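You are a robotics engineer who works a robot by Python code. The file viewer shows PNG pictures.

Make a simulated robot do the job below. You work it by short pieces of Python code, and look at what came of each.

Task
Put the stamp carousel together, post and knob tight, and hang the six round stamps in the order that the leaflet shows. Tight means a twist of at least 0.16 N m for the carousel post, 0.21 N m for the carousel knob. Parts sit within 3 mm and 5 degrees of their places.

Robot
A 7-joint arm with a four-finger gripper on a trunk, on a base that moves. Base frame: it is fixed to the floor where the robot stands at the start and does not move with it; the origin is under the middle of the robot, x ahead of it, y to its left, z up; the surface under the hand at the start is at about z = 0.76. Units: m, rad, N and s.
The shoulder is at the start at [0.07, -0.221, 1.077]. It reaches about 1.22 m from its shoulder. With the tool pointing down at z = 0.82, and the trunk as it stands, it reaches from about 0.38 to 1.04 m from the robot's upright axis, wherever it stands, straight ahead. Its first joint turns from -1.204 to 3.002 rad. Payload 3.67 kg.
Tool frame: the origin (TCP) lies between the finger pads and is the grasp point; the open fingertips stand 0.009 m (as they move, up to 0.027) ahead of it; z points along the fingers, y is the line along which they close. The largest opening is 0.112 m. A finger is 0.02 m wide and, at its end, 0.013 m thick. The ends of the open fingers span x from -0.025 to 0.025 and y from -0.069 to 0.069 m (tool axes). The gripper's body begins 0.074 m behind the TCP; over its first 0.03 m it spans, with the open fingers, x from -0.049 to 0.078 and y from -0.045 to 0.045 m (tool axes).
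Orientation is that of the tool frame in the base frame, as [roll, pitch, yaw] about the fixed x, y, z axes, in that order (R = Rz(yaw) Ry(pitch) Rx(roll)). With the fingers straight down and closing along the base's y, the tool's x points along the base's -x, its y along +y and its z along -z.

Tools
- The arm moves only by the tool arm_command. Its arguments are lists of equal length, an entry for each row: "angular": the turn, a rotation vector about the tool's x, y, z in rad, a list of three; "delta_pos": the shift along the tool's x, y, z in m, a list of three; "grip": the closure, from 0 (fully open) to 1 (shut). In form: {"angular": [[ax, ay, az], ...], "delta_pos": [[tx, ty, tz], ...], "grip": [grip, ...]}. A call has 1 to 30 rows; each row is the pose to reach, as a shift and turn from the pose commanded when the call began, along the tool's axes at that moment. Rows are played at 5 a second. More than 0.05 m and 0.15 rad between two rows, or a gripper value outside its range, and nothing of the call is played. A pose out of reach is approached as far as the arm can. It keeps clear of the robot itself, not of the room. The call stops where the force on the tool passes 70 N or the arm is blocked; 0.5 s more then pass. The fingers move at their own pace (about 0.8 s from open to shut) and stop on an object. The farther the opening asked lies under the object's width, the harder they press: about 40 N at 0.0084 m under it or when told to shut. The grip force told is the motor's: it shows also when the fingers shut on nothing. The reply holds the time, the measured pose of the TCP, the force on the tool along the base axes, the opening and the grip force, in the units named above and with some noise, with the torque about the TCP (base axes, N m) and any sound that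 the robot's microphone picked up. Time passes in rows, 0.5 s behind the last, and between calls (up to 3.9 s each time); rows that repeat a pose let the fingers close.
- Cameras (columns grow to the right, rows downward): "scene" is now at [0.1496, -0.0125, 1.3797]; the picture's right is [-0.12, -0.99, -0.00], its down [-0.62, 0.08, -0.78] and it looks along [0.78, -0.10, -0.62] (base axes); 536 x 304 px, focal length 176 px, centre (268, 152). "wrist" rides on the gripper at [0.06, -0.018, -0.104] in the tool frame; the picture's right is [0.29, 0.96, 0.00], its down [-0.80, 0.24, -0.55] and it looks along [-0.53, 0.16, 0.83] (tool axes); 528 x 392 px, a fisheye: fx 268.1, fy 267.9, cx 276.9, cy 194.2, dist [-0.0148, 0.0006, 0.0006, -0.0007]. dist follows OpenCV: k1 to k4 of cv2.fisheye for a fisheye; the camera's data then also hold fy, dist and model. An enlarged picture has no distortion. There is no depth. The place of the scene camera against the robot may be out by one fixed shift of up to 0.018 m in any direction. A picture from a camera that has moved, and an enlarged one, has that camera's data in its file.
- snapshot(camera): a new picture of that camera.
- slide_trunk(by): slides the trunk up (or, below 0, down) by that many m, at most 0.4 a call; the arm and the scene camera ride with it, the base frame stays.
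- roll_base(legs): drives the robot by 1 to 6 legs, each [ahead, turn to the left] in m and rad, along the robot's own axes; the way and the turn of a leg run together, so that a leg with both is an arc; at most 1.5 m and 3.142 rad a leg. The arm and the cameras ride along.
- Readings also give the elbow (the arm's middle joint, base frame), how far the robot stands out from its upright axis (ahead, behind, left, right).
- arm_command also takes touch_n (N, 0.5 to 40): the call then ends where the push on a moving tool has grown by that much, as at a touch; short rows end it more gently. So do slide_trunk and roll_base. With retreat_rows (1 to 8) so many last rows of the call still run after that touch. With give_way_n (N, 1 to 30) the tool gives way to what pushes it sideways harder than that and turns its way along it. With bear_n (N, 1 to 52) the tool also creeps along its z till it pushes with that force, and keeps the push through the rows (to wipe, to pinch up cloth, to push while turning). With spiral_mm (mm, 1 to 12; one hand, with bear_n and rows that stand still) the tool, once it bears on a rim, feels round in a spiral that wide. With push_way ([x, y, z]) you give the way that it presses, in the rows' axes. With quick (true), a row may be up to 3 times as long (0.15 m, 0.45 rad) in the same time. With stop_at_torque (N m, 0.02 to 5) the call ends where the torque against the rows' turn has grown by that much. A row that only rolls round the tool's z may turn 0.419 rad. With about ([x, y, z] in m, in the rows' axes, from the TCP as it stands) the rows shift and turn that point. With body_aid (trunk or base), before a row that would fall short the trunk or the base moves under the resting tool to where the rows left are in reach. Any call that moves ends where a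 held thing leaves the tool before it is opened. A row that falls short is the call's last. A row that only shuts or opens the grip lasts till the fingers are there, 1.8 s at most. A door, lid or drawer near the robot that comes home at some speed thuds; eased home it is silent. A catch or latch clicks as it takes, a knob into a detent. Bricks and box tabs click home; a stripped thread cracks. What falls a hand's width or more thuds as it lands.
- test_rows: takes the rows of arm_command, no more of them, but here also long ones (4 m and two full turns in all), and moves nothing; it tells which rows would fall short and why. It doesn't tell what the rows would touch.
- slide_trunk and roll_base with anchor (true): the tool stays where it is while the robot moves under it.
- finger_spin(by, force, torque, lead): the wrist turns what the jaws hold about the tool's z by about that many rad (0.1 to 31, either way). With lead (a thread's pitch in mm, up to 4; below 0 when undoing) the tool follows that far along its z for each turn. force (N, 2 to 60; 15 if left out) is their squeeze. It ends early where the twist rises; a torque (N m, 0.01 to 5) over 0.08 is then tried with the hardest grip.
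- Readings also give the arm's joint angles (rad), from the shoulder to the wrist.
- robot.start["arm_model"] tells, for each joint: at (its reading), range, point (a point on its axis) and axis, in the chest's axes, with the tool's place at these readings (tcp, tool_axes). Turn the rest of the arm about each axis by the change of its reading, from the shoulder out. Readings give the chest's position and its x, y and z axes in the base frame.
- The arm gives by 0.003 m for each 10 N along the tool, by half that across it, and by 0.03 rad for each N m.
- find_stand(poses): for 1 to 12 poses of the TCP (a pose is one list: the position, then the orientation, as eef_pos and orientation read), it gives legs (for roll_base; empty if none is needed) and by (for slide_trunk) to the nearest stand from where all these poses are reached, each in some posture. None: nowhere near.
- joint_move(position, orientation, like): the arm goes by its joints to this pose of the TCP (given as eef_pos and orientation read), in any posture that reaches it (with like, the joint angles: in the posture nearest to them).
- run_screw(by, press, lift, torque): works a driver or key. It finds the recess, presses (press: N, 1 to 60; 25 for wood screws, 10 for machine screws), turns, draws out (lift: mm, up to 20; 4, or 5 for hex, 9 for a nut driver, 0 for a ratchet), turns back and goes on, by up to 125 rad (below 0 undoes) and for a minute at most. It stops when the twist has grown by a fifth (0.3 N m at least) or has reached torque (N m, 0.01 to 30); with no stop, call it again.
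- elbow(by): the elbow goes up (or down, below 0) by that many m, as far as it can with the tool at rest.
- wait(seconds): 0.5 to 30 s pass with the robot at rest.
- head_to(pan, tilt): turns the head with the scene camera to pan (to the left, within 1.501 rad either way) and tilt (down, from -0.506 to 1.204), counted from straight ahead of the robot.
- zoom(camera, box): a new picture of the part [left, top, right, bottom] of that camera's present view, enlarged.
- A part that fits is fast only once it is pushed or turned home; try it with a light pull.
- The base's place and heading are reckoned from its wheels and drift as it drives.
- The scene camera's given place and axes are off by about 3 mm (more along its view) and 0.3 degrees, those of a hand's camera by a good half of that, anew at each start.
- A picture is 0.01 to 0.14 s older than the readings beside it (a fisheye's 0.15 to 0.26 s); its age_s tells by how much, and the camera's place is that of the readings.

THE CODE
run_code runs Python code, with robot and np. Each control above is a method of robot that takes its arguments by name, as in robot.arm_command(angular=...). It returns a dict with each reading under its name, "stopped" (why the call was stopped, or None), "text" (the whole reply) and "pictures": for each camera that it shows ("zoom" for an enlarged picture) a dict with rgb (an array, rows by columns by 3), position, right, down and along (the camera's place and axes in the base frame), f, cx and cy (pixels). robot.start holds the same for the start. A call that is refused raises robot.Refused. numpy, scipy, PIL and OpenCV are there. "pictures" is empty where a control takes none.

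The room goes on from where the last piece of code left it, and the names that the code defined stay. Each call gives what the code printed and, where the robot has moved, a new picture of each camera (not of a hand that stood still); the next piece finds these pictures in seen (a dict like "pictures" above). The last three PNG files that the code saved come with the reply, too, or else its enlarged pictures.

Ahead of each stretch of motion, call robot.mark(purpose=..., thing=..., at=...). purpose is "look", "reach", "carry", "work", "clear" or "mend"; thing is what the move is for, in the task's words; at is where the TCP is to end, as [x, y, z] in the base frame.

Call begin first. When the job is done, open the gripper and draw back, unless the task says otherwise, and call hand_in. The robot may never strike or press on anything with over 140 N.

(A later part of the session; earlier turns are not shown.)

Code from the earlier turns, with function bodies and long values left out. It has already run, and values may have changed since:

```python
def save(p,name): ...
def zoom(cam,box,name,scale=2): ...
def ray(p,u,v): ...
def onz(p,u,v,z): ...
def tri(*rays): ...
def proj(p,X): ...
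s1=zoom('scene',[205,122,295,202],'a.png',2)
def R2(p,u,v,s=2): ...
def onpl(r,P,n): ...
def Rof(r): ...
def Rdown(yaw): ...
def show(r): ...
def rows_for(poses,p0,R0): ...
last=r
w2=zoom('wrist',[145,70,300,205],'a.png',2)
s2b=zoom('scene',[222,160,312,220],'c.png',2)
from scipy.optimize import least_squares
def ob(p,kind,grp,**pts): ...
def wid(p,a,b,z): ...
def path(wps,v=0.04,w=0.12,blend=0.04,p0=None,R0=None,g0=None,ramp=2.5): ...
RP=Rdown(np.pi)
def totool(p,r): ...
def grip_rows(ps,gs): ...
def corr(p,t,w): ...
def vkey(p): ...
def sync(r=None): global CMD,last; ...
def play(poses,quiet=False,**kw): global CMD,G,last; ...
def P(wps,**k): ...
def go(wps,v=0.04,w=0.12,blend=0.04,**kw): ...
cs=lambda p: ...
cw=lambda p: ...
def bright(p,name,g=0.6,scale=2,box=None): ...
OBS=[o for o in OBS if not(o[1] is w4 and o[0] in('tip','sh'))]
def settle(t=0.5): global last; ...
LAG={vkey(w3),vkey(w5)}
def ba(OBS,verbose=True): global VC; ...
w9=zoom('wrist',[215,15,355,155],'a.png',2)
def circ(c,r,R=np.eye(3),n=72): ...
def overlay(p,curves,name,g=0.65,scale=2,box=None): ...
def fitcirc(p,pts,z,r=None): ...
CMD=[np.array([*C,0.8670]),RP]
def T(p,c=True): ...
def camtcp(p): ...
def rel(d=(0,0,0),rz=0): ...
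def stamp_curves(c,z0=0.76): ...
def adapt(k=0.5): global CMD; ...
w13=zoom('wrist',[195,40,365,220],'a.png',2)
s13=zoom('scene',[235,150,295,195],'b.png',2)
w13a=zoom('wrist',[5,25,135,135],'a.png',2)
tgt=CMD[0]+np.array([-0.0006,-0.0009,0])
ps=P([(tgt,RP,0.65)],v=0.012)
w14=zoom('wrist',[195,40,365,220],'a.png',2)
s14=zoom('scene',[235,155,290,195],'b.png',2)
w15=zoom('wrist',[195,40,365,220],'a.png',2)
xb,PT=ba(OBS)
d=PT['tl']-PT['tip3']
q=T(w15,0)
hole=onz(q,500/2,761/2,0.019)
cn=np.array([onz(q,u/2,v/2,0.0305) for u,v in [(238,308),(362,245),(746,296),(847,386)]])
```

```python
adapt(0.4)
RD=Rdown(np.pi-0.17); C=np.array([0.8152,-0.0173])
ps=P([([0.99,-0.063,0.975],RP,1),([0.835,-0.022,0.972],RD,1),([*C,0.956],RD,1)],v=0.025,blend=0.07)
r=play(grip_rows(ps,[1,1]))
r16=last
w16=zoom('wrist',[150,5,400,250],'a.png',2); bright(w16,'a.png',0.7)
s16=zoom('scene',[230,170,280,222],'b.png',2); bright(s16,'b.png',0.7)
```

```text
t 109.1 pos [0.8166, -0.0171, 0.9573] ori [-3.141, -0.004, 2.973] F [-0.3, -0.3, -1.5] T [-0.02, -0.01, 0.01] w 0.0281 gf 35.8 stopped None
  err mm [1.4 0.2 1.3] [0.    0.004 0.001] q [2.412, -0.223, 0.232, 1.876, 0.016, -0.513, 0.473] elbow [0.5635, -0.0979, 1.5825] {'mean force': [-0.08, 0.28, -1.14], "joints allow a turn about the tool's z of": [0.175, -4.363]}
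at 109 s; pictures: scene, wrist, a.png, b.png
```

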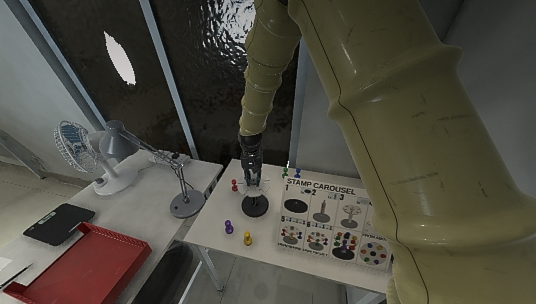

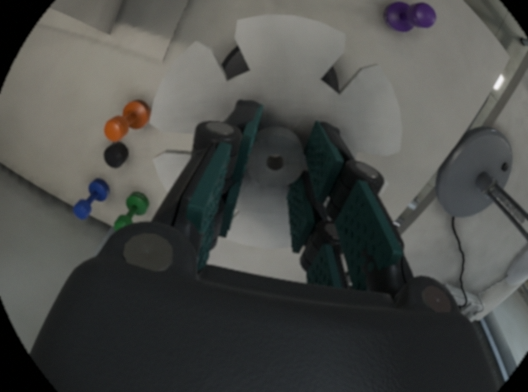

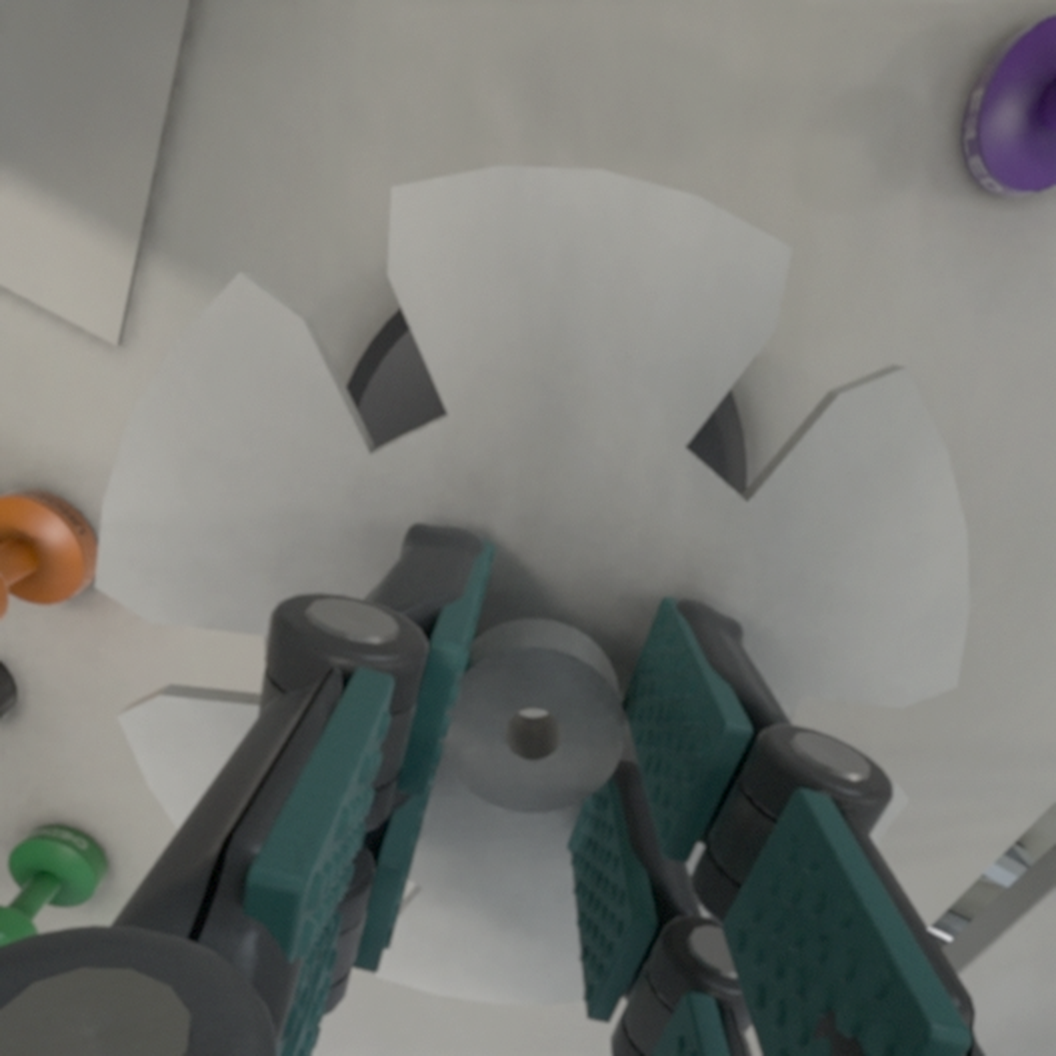

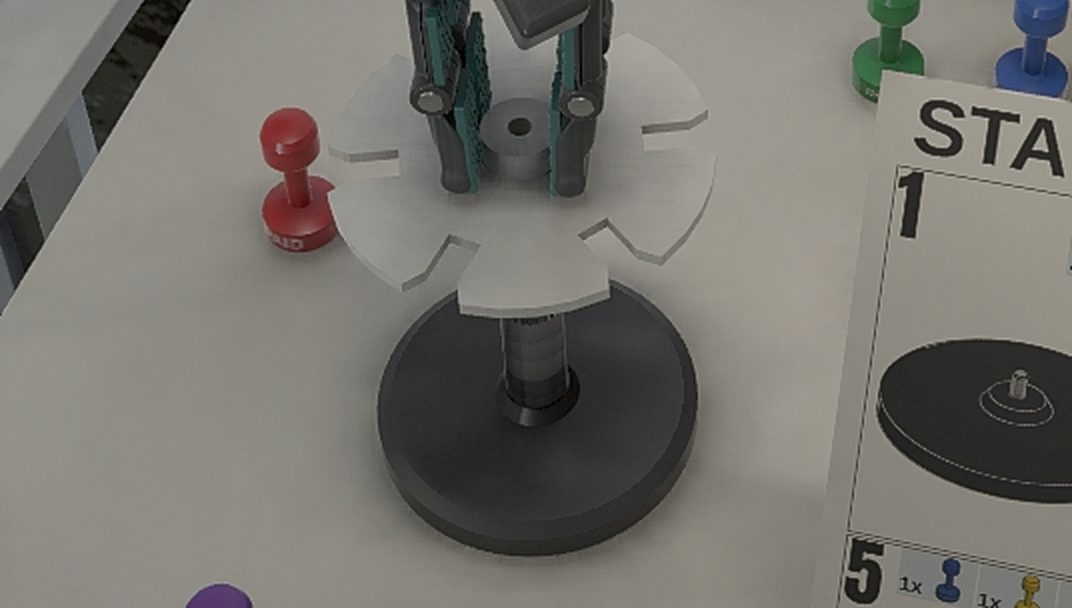

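```python
S=cs(s16); zt=0.9567-0.018
print('scene hole',onz(S,520/2,127/2,zt),'tip',onz(cs(s13),386/2,473/2,0.9125),'base',fitcirc(S,[(377,405),(698,400),(420,302),(660,305)],0.772))
W=cw(w16)
print('wrist hole',onz(W,533/2,733/2,zt),'base',fitcirc(W,[(348,384),(372,342),(400,310),(731,392),(743,430),(748,480)],0.772,0.0685), 'plate',onz(W,118/2,345/2,0.7607))
print(tri(R2(S,520,127),R2(W,533,733)),camtcp(w16))
print('base r w9',fitcirc(cw(w9),[(31,660),(67,847),(155,345),(465,208),(770,355),(891,650),(830,890)],0.772))
```

```text
scene hole [ 0.8158 -0.0182  0.9387] tip [ 0.8147 -0.018   0.9125] base [ 0.82   -0.0171  0.0688]
wrist hole [ 0.8176 -0.0193  0.9387] base [ 0.8184 -0.0187] plate [ 0.7891 -0.1542  0.7607]
(array([ 0.8201, -0.0186,  0.9339]), [0.0004017599276351426, 0.0004017599276351666]) (array([ 0.8181, -0.019 ,  0.9566]), array([-3.1414, -0.0027,  2.9735]))
base r w9 [ 0.8165 -0.0175  0.0683]
at 109 s; pictures: none, as the robot has not moved
```

```python
tg=np.array([C[0]-0.0003,C[1]+0.0003,0.912])
r=go([(tg,RD,1)],v=0.003,touch_n=4)
r17=last
w17=zoom('wrist',[195,40,365,220],'a.png',2); bright(w17,'a.png',0.7)
s17=zoom('scene',[230,170,280,222],'b.png',2); bright(s17,'b.png',0.7)
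```

```text
t 112.7 pos [0.8155, -0.0165, 0.9201] ori [-3.141, -0.002, 2.973] F [-0.5, -0.1, 1.0] T [0.0, -0.01, 0.02] w 0.0281 gf 35.7 stopped stopped in row 16: the force on the tool changed by as much as was asked; the commanded pose now lies on the row's line, as far along as the tool got
  err mm [0.6 0.5 8.1] [-0.     0.002  0.001] q [2.351, -0.237, 0.22, 1.868, 0.017, -0.459, 0.475] elbow [0.584, -0.0929, 1.5582] {"joints allow a turn about the tool's z of": [0.175, -4.363], 'stopped in row 16': "the force on the tool changed by as much as was asked; the commanded pose now lies on the row's line, as far along as the tool got"}
at 113 s; pictures: scene, wrist, a.png, b.png
```

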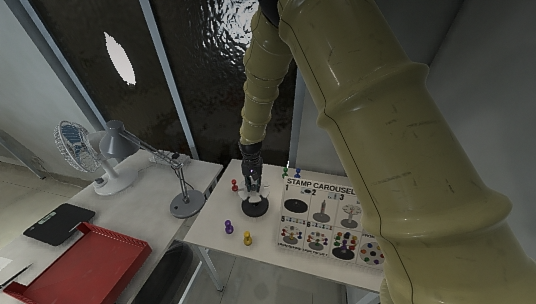

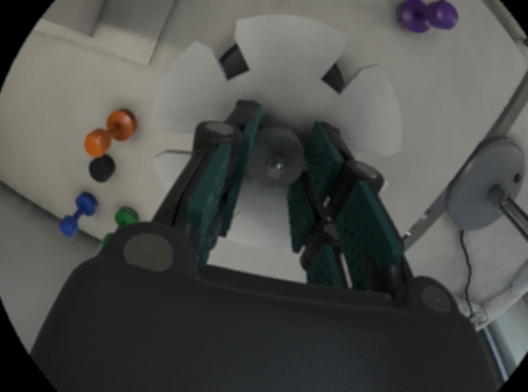

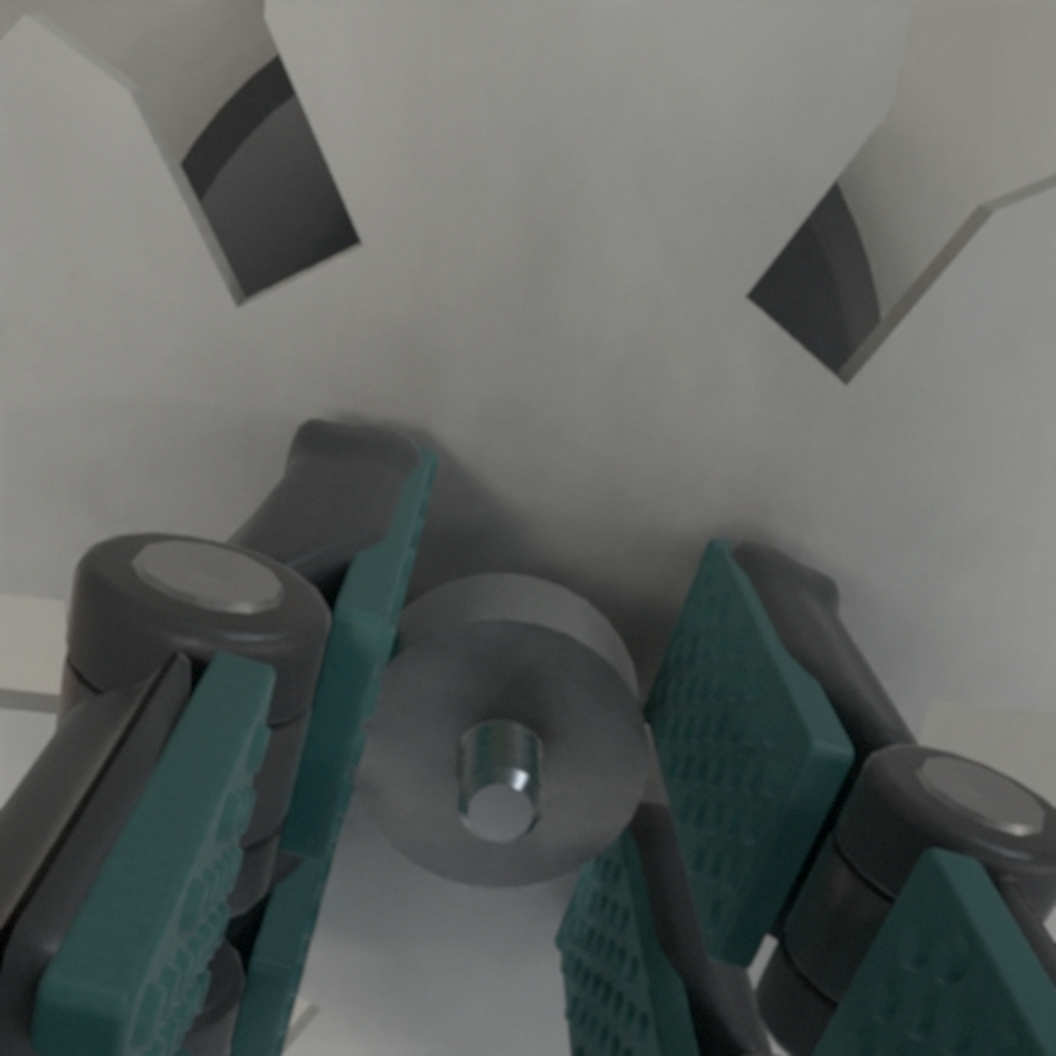

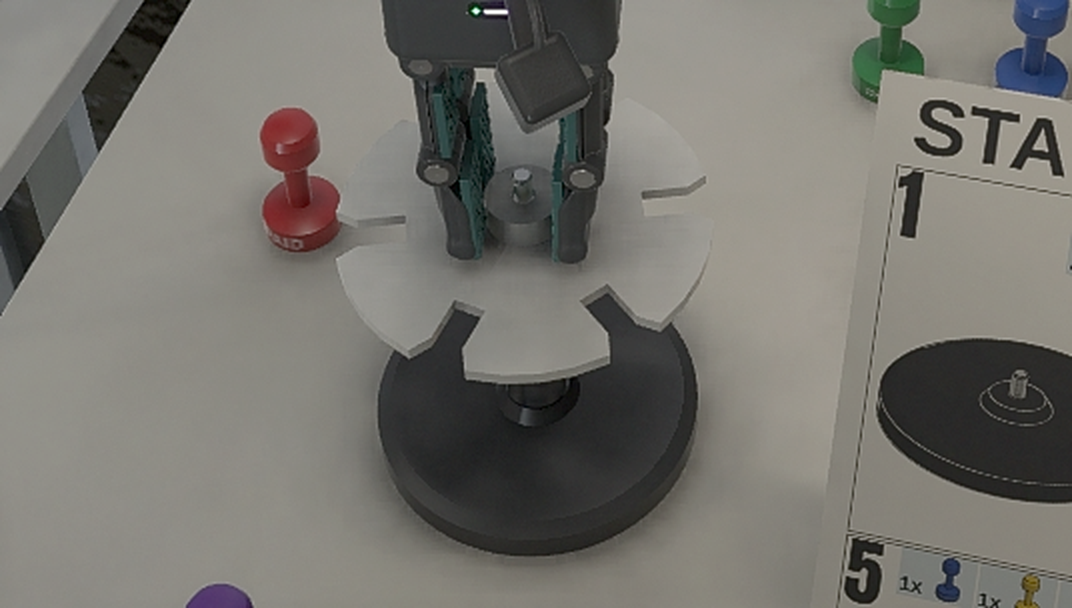

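```python
CMD=[np.array([0.8155,-0.0168,0.9198]),RD]
robot.mark(purpose='clear',thing='carousel disc',at=[0.8155,-0.0168,0.97])
r=play([(CMD[0],RD,0.6)],quiet=True)
robot.mark(purpose='reach',thing='carousel knob',at=[0.909,-0.2266,0.791])
ps=P([([0.8155,-0.0168,0.985],RD,0.55),([0.925,-0.15,0.975],RD,0.55),([0.909,-0.2266,0.91],RD,0.55),([0.909,-0.2266,0.835],RD,0.55)],v=0.035,blend=0.04)
r=play(grip_rows(ps,[0.55,0.55]))
r18=last
w18=zoom('wrist',[195,40,365,220],'a.png',2); bright(w18,'a.png',0.6)
s18=zoom('scene',[230,170,280,222],'b.png',2); bright(s18,'b.png',0.7)
```

```text
t 116.4 pos [0.9085, -0.229, 0.8352] ori [3.14, -0.001, 2.974] F [-0.1, -0.9, 1.1] T [0.0, -0.04, 0.0] w 0.0509 gf 0.1 stopped None
  err mm [-0.5 -2.4  0.2] [0.002 0.001 0.002] q [2.126, 0.04, 0.03, 1.663, -0.103, -0.466, 0.241] elbow [0.6615, -0.2391, 1.4687] {'mean force': [0.11, -0.06, -0.77], "joints allow a turn about the tool's z of": [2.618, -4.014]}
at 116 s; pictures: scene, wrist, a.png, b.png
```

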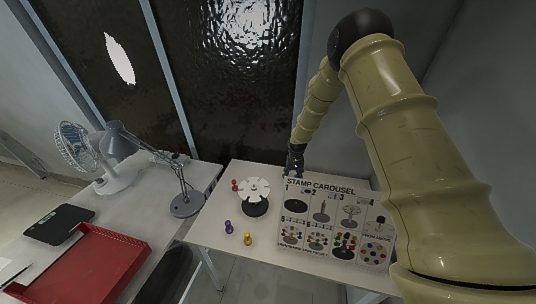

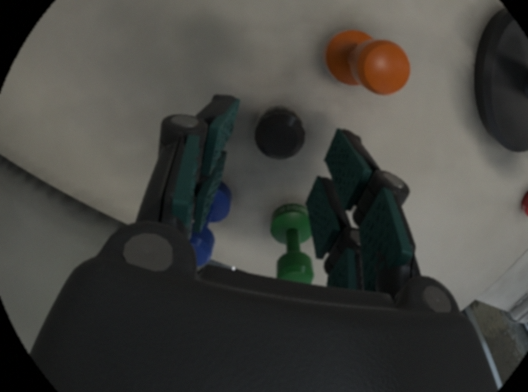

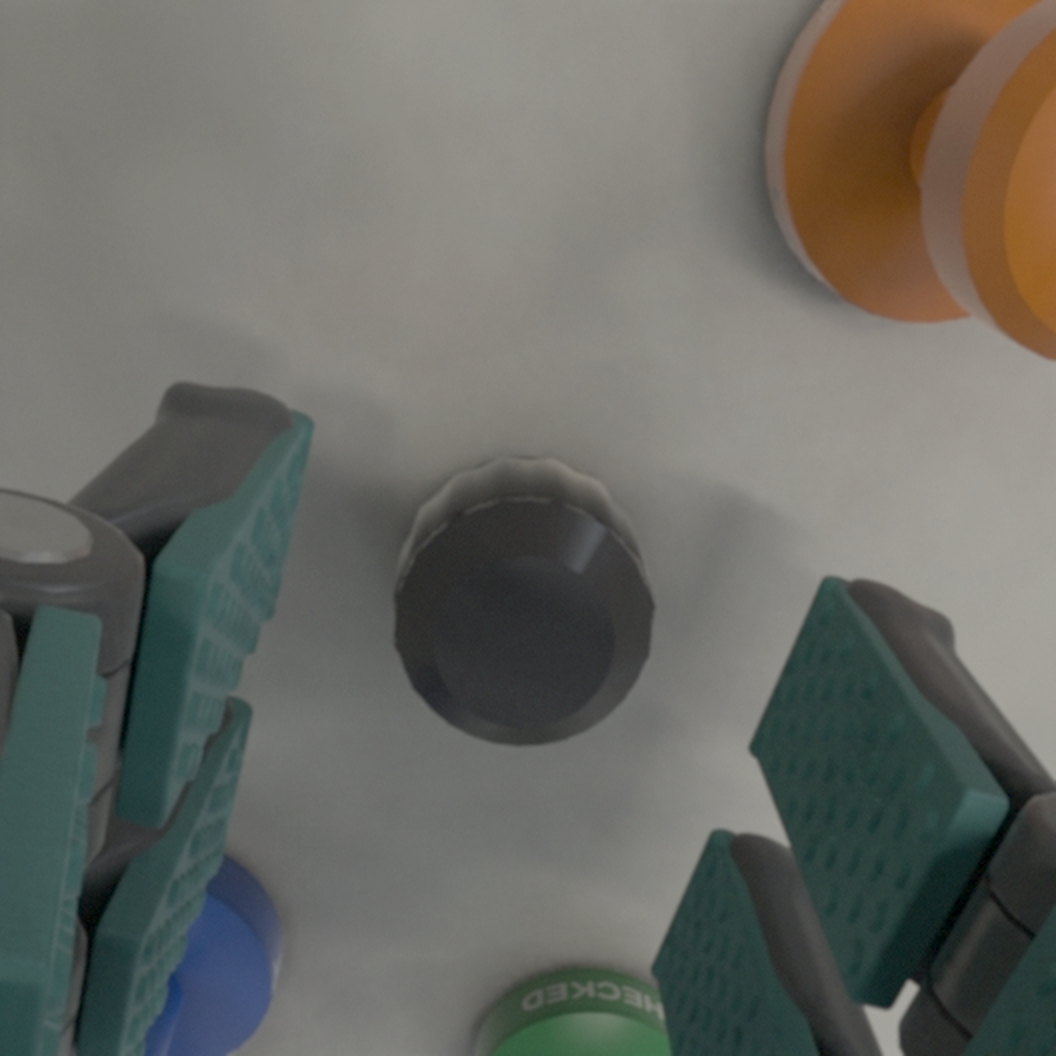

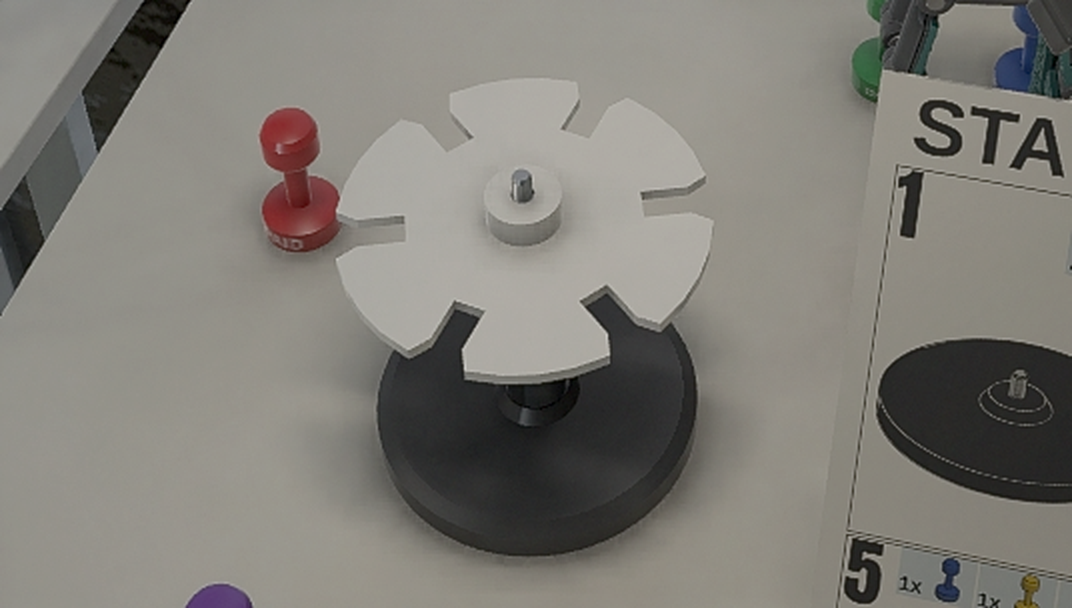

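```python
q=T(w18,0)
bot=fitcirc(q,[(417,508),(452,476),(503,457),(555,459),(603,485),(630,520)],0.8352-0.76); print('bottom',bot)
for z in (0.776,0.778,0.780): print(z,fitcirc(q,[(394,596),(415,685),(470,735),(525,745),(600,720),(655,608),(640,565),(560,502),(500,499),(450,520)],0.8352-z))
for z in (0.781,0.783,0.785): print(z,fitcirc(q,[(434,645),(525,729),(615,643),(582,575),(524,556)],0.8352-z))
w18a=zoom('wrist',[315,15,425,110],'a.png',2); bright(w18a,'a.png',0.8)
```

```text
bottom [-0.      0.0023  0.017 ]
0.776 [-0.0001  0.0027  0.0165]
0.778 [0.0006 0.0025 0.0163]
0.78 [0.0013 0.0022 0.0161]
0.781 [-0.0005  0.0029  0.0113]
0.783 [0.0002 0.0026 0.0111]
0.785 [0.001  0.0023 0.011 ]
at 116 s; pictures: a.png
```

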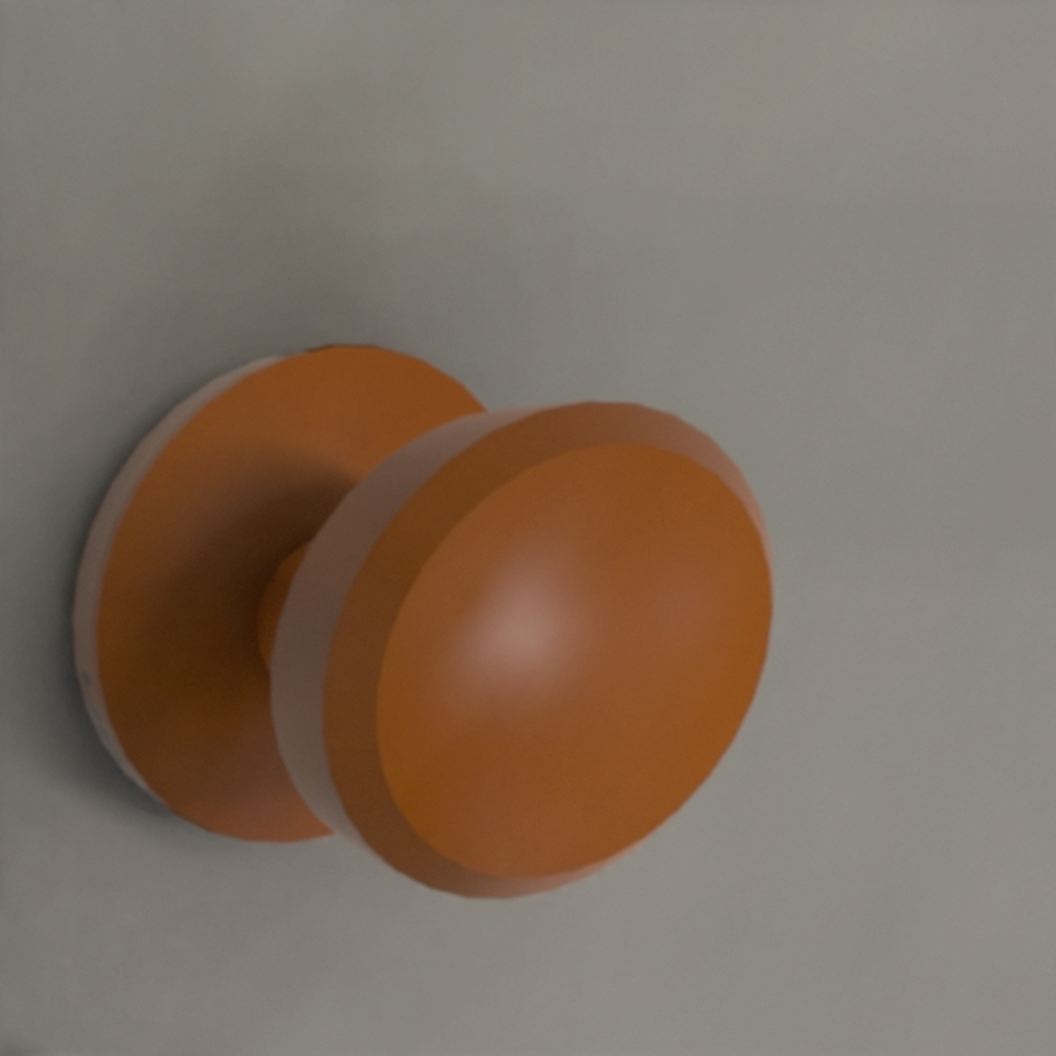

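```python
ORG=fitcirc(cw(w18a),[(322,700),(365,560),(460,455),(600,401),(740,470),(773,590),(490,898),(375,850)],0.824); print('orange',ORG,fitcirc(cw(w18a),[(96,650),(135,500),(230,385),(350,345),(485,410),(270,841),(160,800)],0.772))
adapt(0.5)
tg,_=rel((0.0003,0.0025,0)); tg[2]=0.792
ps=P([(tg,RD,0.62)],v=0.016)
r=play(grip_rows(ps,[0.66,0.72,0.8,1,1]))
w19=zoom('wrist',[195,40,365,220],'a.png',2); bright(w19,'a.png',0.6); r19=last
robot.mark(purpose='carry',thing='carousel knob',at=[0.8152,-0.0172,0.94])
r=go([(CMD[0]+[0,0,0.03],RD,1)],v=0.012)
w20=zoom('wrist',[195,40,365,220],'b.png',2); bright(w20,'b.png',0.6); r20=last
```

```text
orange [ 0.8524 -0.1873  0.0128] [ 0.8525 -0.1867  0.018 ]
t 118.9 pos [0.9085, -0.2242, 0.7925] ori [-3.141, -0.006, 2.974] F [-0.5, 0.5, 0.6] T [0.02, 0.03, 0.03] w 0.0299 gf 39.1 stopped None
  err mm [-0.4  1.1  0.5] [0.    0.006 0.002] q [2.051, 0.035, 0.03, 1.628, -0.101, -0.429, 0.241] elbow [0.6782, -0.24, 1.4347] {'mean force': [-0.03, -0.04, -0.04], "joints allow a turn about the tool's z of": [2.793, -4.014]}
t 120.3 pos [0.9089, -0.2237, 0.8227] ori [-3.141, -0.004, 2.974] F [-1.1, 1.7, -0.1] T [0.02, 0.03, 0.02] w 0.0299 gf 39.6 stopped None
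  err mm [0.  1.6 0.7] [0.    0.004 0.002] q [2.101, 0.035, 0.031, 1.653, -0.098, -0.456, 0.241] elbow [0.6693, -0.2382, 1.458] {"joints allow a turn about the tool's z of": [2.618, -4.014]}
at 120 s; pictures: scene, wrist, a.png, b.png
```

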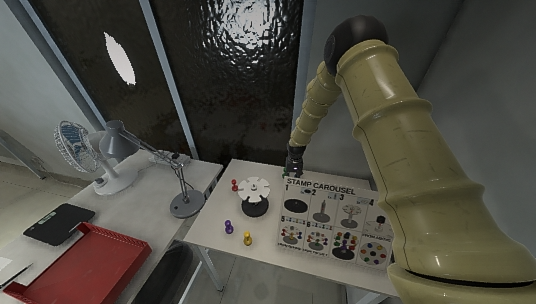

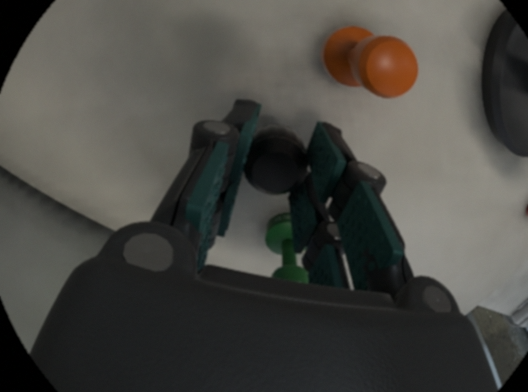

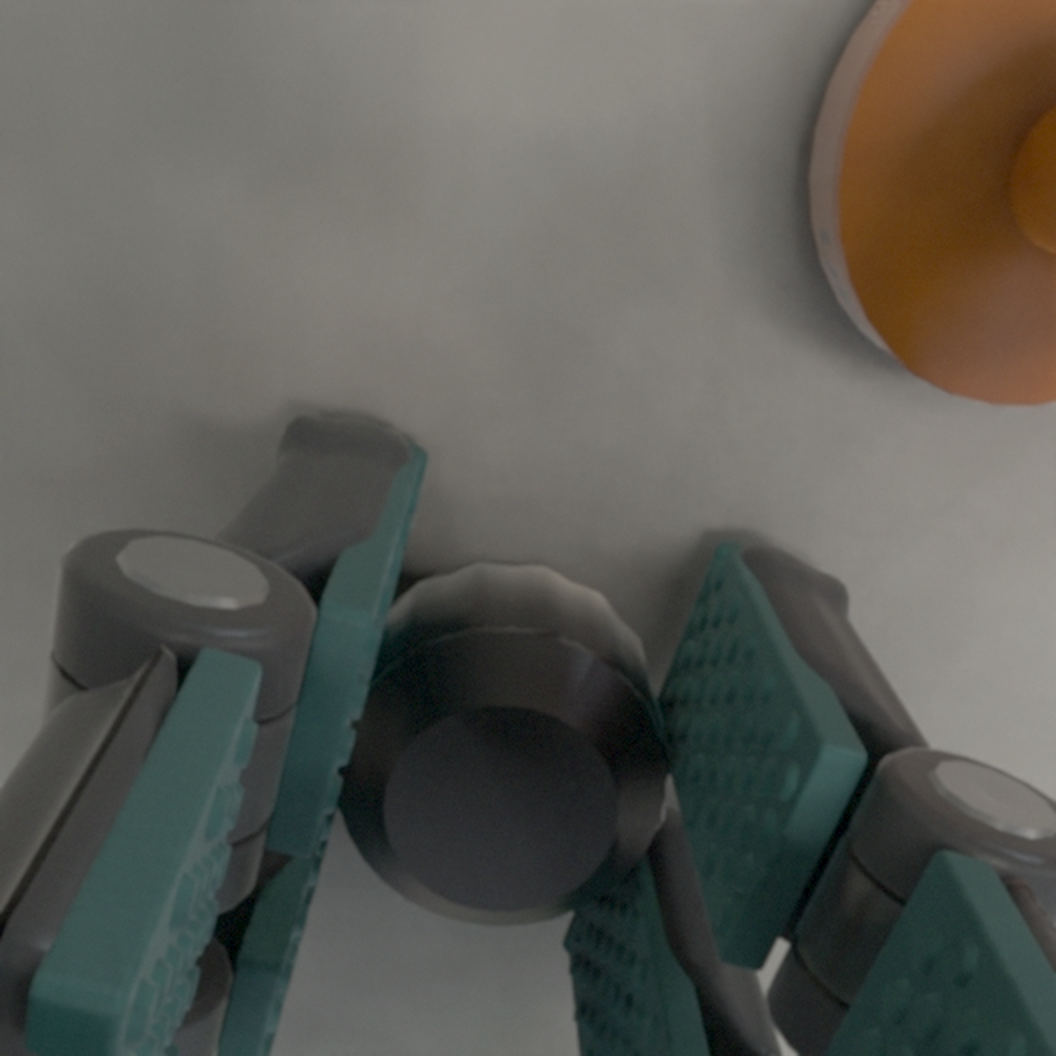

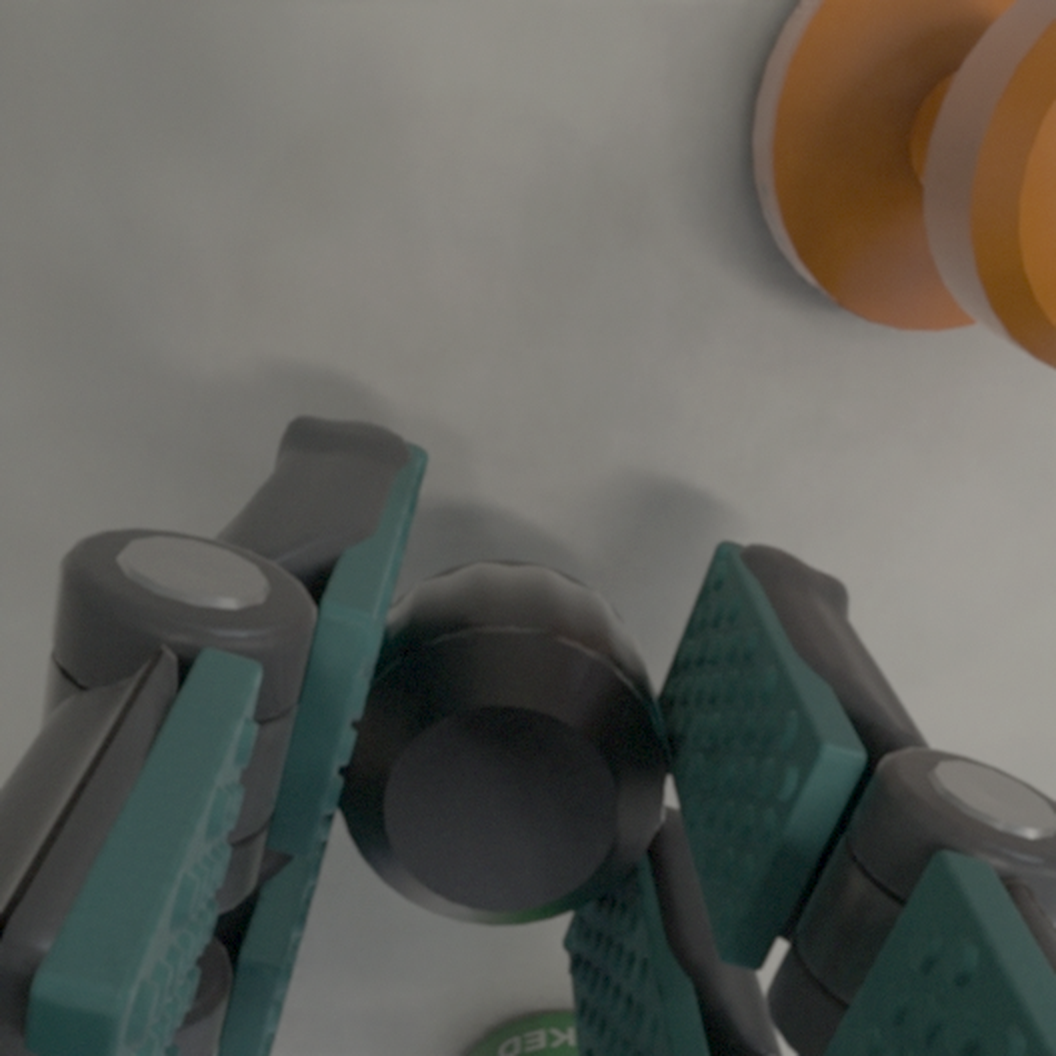

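```python
adapt(0.5)
RK=Rdown(np.pi+1.0); C=np.array([0.8155,-0.0172])
ps=P([([0.912,-0.224,0.93],RD,1),([0.915,-0.14,0.995],Rdown(np.pi+0.1),1),([*C,0.99],RK,1),([*C,0.957],RK,1)],v=0.032,blend=0.05)
r=play(grip_rows(ps,[1,1]))
r21=last
w21=zoom('wrist',[160,10,390,240],'a.png',2); bright(w21,'a.png',0.7)
s21=zoom('scene',[230,170,280,222],'b.png',2); bright(s21,'b.png',0.7)
```

```text
t 124.2 pos [0.8177, -0.0162, 0.9557] ori [-3.137, -0.003, -2.145] F [0.5, -0.1, -1.2] T [0.01, -0.01, -0.03] w 0.0299 gf 39.0 stopped None
  err mm [ 2.2  1.  -1.3] [-0.005 -0.002 -0.003] q [2.358, -0.052, 0.374, 1.88, -0.456, -0.546, -0.297] elbow [0.5925, -0.1809, 1.5689] {'mean force': [0.41, 0.38, -0.53], "joints allow a turn about the tool's z of": [1.396, -3.316]}
at 124 s; pictures: scene, wrist, a.png, b.png
```

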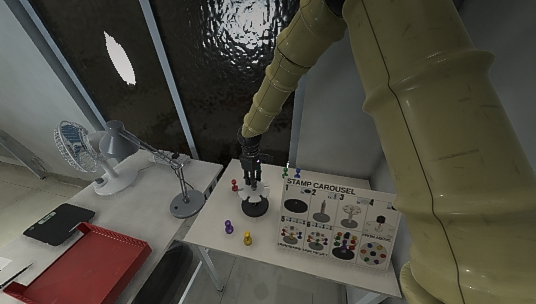

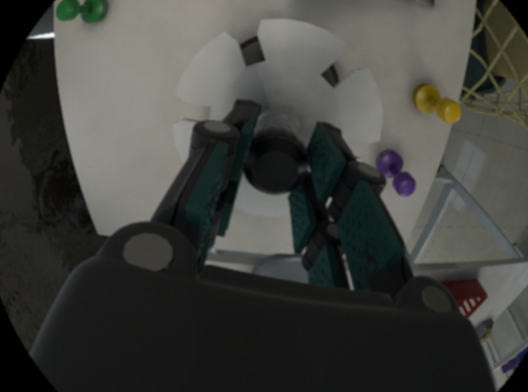

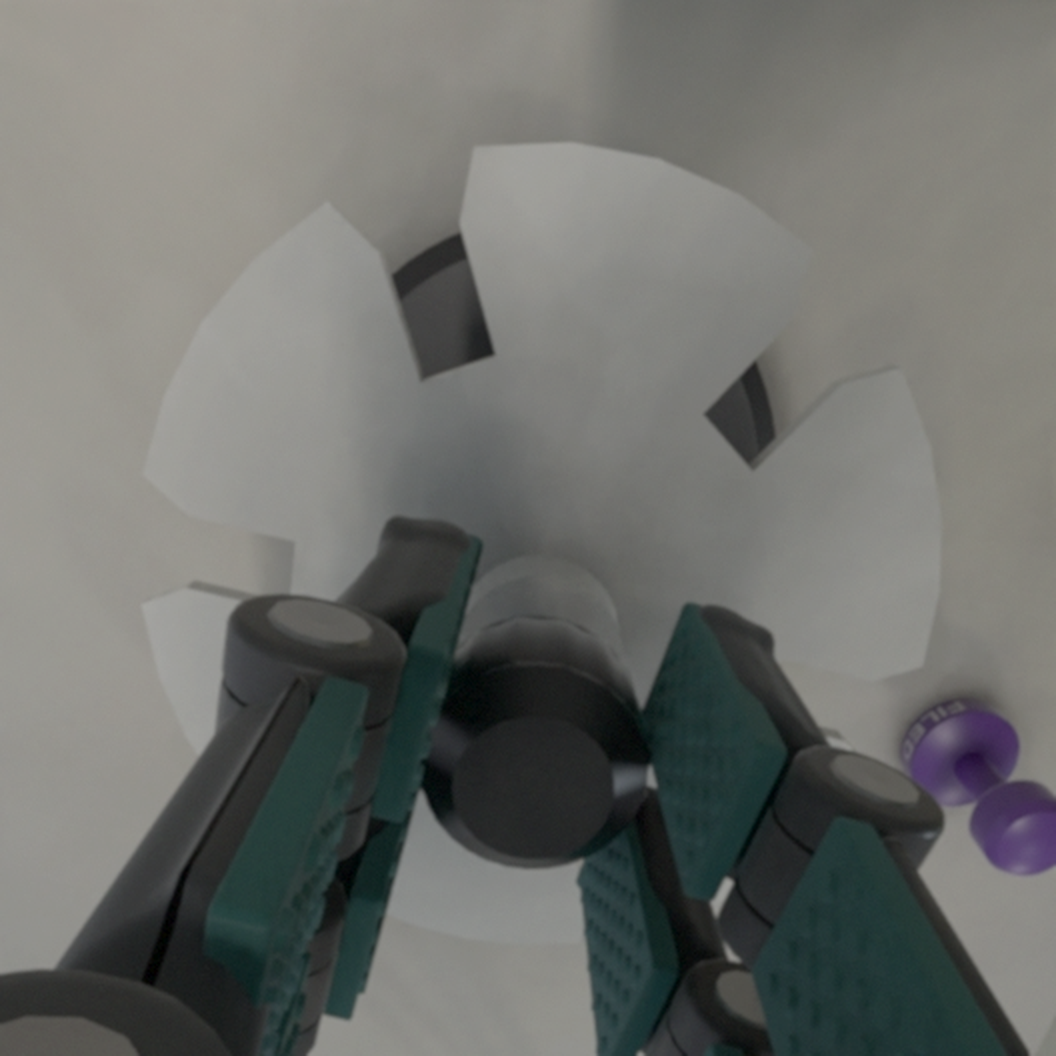

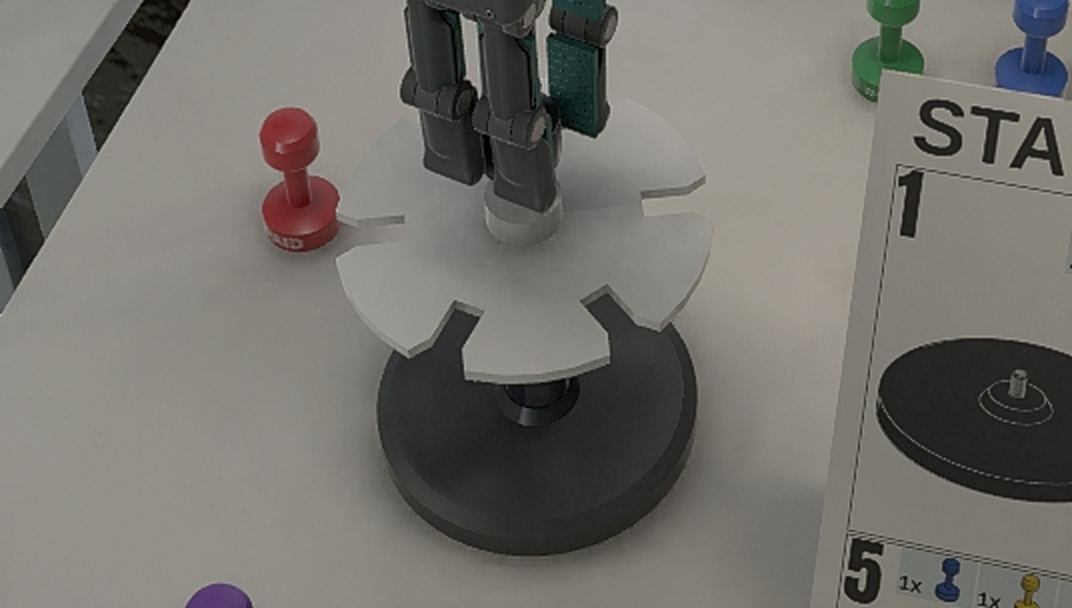

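```python
def disc_pt(k,kind,sgn,th):
    a=th+k*np.pi/3; l,w={'i':(0.0467,0.0064),'m':(0.0727,0.0114),'k':(0.0645,0.0064)}[kind]
    return np.array([l*np.cos(a)-sgn*w*np.sin(a),l*np.sin(a)+sgn*w*np.cos(a),0])
def fitdisc(p,inner,mouth,z,c0,freez=True):
    best=None
    for th0 in np.radians(np.arange(0,60,10)):
        def f(x):
            res=[]
            for kind,pts in (('i',inner),('m',mouth)):
                M=np.array([disc_pt(k,kind,s,x[2]) for k in range(6) for s in(-1,1)])+np.array([x[0],x[1],x[3] if freez else z])
                U=proj(p,M)*2
                for uv in pts:
                    d=U-uv; res+=list(d[np.argmin(np.linalg.norm(d,axis=1))])
            return np.array(res)
        s=least_squares(f,[c0[0],c0[1],th0,z],x_scale=[.001,.001,.02,.001])
        if best is None or s.cost<best.cost: best=s
    x=best.x.copy(); x[2]=np.degrees(x[2])%60
    return x,float(np.sqrt(np.mean(best.fun**2)))
q=T(w21,0)
I=[(421,381),(495,354),(704,414),(753,470),(294,541)];M=[(329,203),(474,147),(904,373),(143,472),(142,605),(923,665)]
print(fitdisc(q,I,M,0.067,(0,0)),fitdisc(q,I,M,0.067,(0,0),False))
print('world',fitdisc(cw(w21),I,M,0.889,C))
print('r17',fitdisc(T(w16,0),[(371,453),(447,413),(687,446),(748,500)],[(241,272),(391,186),(791,247),(904,371),(118,716),(959,686)],0.03,(0,0)))
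print('knob',fitcirc(q,[(453,788),(533,718),(613,788),(533,857)],0.0095), fitcirc(T(w20,0),[(425,578),(480,561),(545,565),(598,592),(640,636)],0.0325,0.0162))
print('scene',fitdisc(cs(s18),[(455,301),(483,310),(581,300),(606,285),(641,195),(644,217),(404,216),(405,238),(447,152),(473,137),(562,129),(587,137)],[(409,353),(464,371),(610,357),(661,324),(713,220),(705,177),(628,98),(578,82),(450,94),(403,120),(338,214),(336,259)],0.889,C,False))
```

```text
(array([ 0.0015,  0.0002, 27.0231,  0.0666]), 1.8044081451725626) (array([ 0.0014,  0.0002, 27.0221,  0.067 ]), 1.8628119739767675)
world (array([ 0.817 , -0.0192, 29.9424,  0.8897]), 1.80645612160832)
r17 (array([ 0.0009, -0.0006, 20.0823,  0.0309]), 1.574551105748709)
knob [-0.0002 -0.0001  0.011 ] [ 0.0007 -0.0001]
scene (array([ 0.8144, -0.0175, 30.1143,  0.889 ]), 1.3202676742796613)
at 124 s; pictures: none, as the robot has not moved
```

```python
adapt(0.5)
tg,_=rel((0.0010,0.0003,0))
r=go([([tg[0],tg[1],0.950],RK,1),([tg[0],tg[1],0.933],RK,1)],v=0.002,blend=0.002,touch_n=3)
r22=last
w22=zoom('wrist',[160,10,390,240],'a.png',2); bright(w22,'a.png',0.7)
```

```text
t 127.0 pos [0.8151, -0.0182, 0.9382] ori [-3.138, -0.002, -2.145] F [2.6, 0.5, -1.7] T [0.05, 0.02, -0.02] w 0.0299 gf 38.9 stopped stopped in row 12: the force on the tool changed by as much as was asked; the commanded pose now lies on the row's line, as far along as the tool got
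  err mm [-0.7 -0.8  5.2] [-0.004 -0.002 -0.003] q [2.334, -0.063, 0.363, 1.88, -0.459, -0.518, -0.293] elbow [0.6013, -0.177, 1.5626] {"joints allow a turn about the tool's z of": [1.396, -3.316], 'stopped in row 12': "the force on the tool changed by as much as was asked; the commanded pose now lies on the row's line, as far along as the tool got"}
at 127 s; pictures: scene, wrist, a.png
```

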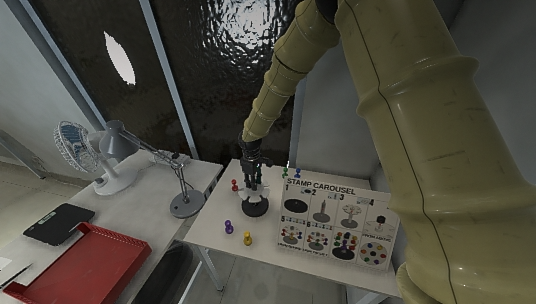

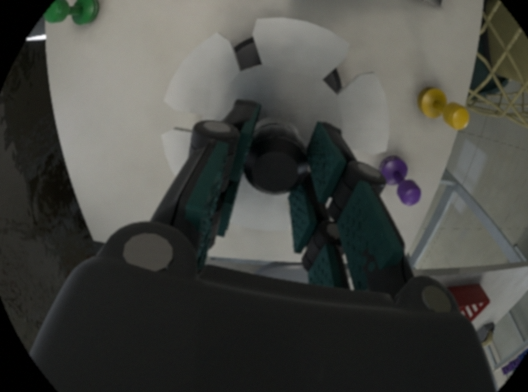

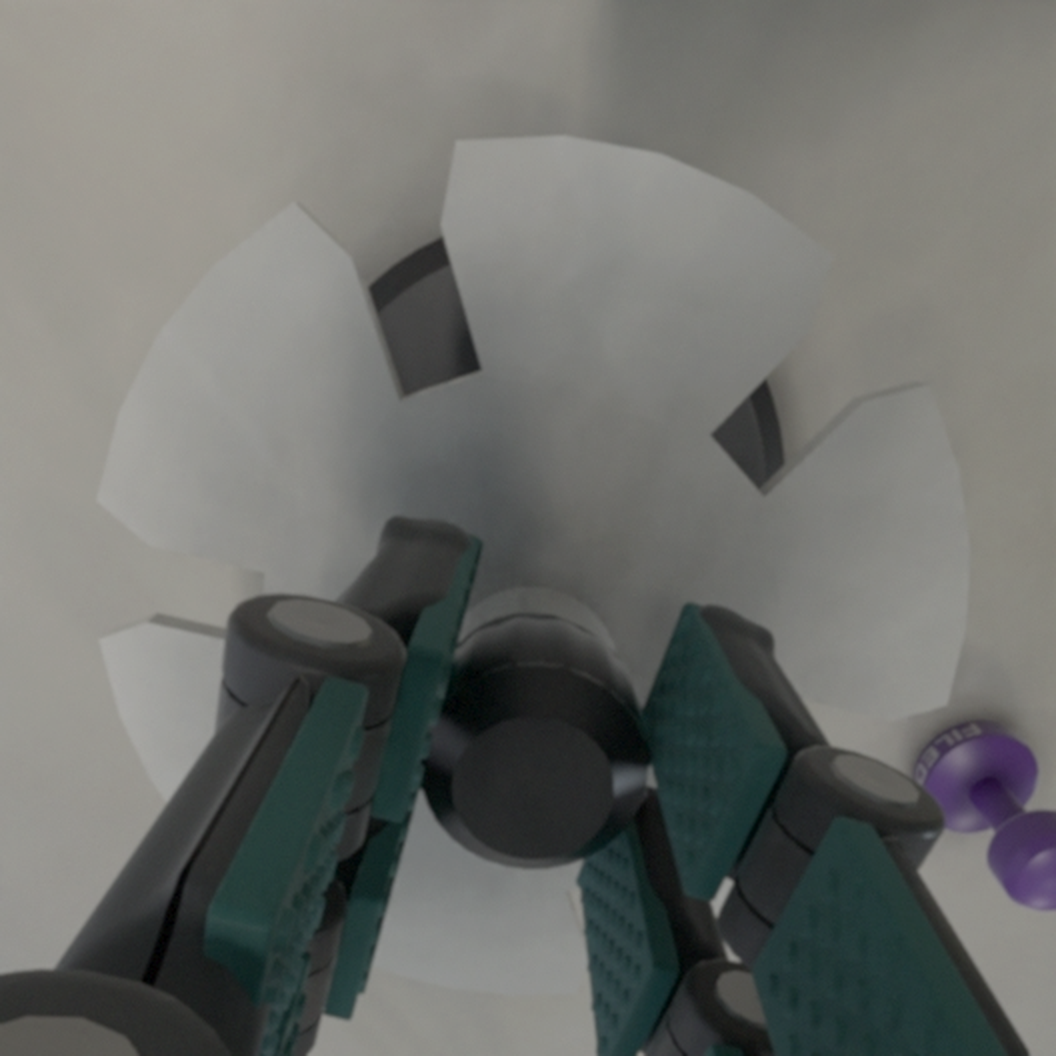

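```python
CMD=[np.array([tg[0],tg[1],0.9382]),RK]
robot.mark(purpose='work',thing='carousel knob',at=[0.8158,-0.0174,0.934])
r=go([(CMD[0]+[0.0003,0,0],Rdown(np.pi-0.3),1)],w=0.25,bear_n=4)
r=robot.finger_spin(by=31,force=20,torque=0.29,lead=1.25); sync(r); print(r['text']); G=1-r['grip_width']/0.112
r23=last
w23=zoom('wrist',[160,10,390,240],'a.png',2); bright(w23,'a.png',0.7)
s23=zoom('scene',[230,170,280,222],'b.png',2); bright(s23,'b.png',0.7)
```

```text
t 129.0 pos [0.8153, -0.018, 0.9379] ori [-3.139, -0.002, 2.838] F [0.3, 0.2, 3.0] T [0.0, 0.02, 0.05] w 0.0299 gf 39.1 stopped None
  err mm [-0.8 -0.6 -0.3] [-0.002  0.003 -0.004] q [2.391, -0.267, 0.201, 1.874, 0.11, -0.485, 0.531] elbow [0.5679, -0.0803, 1.5687] {"joints allow a turn about the tool's z of": [0.0, -4.538]}
time_s: 195.3
eef_pos: [0.8156, -0.0182, 0.936]
orientation: [-3.138, 0.009, -1.639]
wrist_force: [0.6, 0.1, 0.7]
mean force: [-0.06, 0.26, 0.12]
wrist_torque: [-0.02, -0.02, 0.0]
grip_width: 0.0448
grasp_force: 0.1
joint angles: [2.297, 0.012, 0.426, 1.88, -0.635, -0.552, -0.663]
elbow: [0.6128, -0.2126, 1.5478]
trunk travel left (down, up): [-0.676, 0.164]
robot x, y, heading: [0.1311, 0.0027, -0.002]
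stands out: [0.753, 0.28, 0.3, 0.3]
chest position: [0.132, 0.0001, 1.2272]
chest axes: [[1.0, -0.0013, -0.0002], [0.0013, 1.0, 0.0002], [0.0002, -0.0002, 1.0]]
head pan, tilt: [-0.122, 0.67]
fingers rolled: 24.068
strokes: 10
stopped: the twist at the wrist rose to the torque asked for
at 195 s; pictures: scene, wrist, a.png, b.png
```

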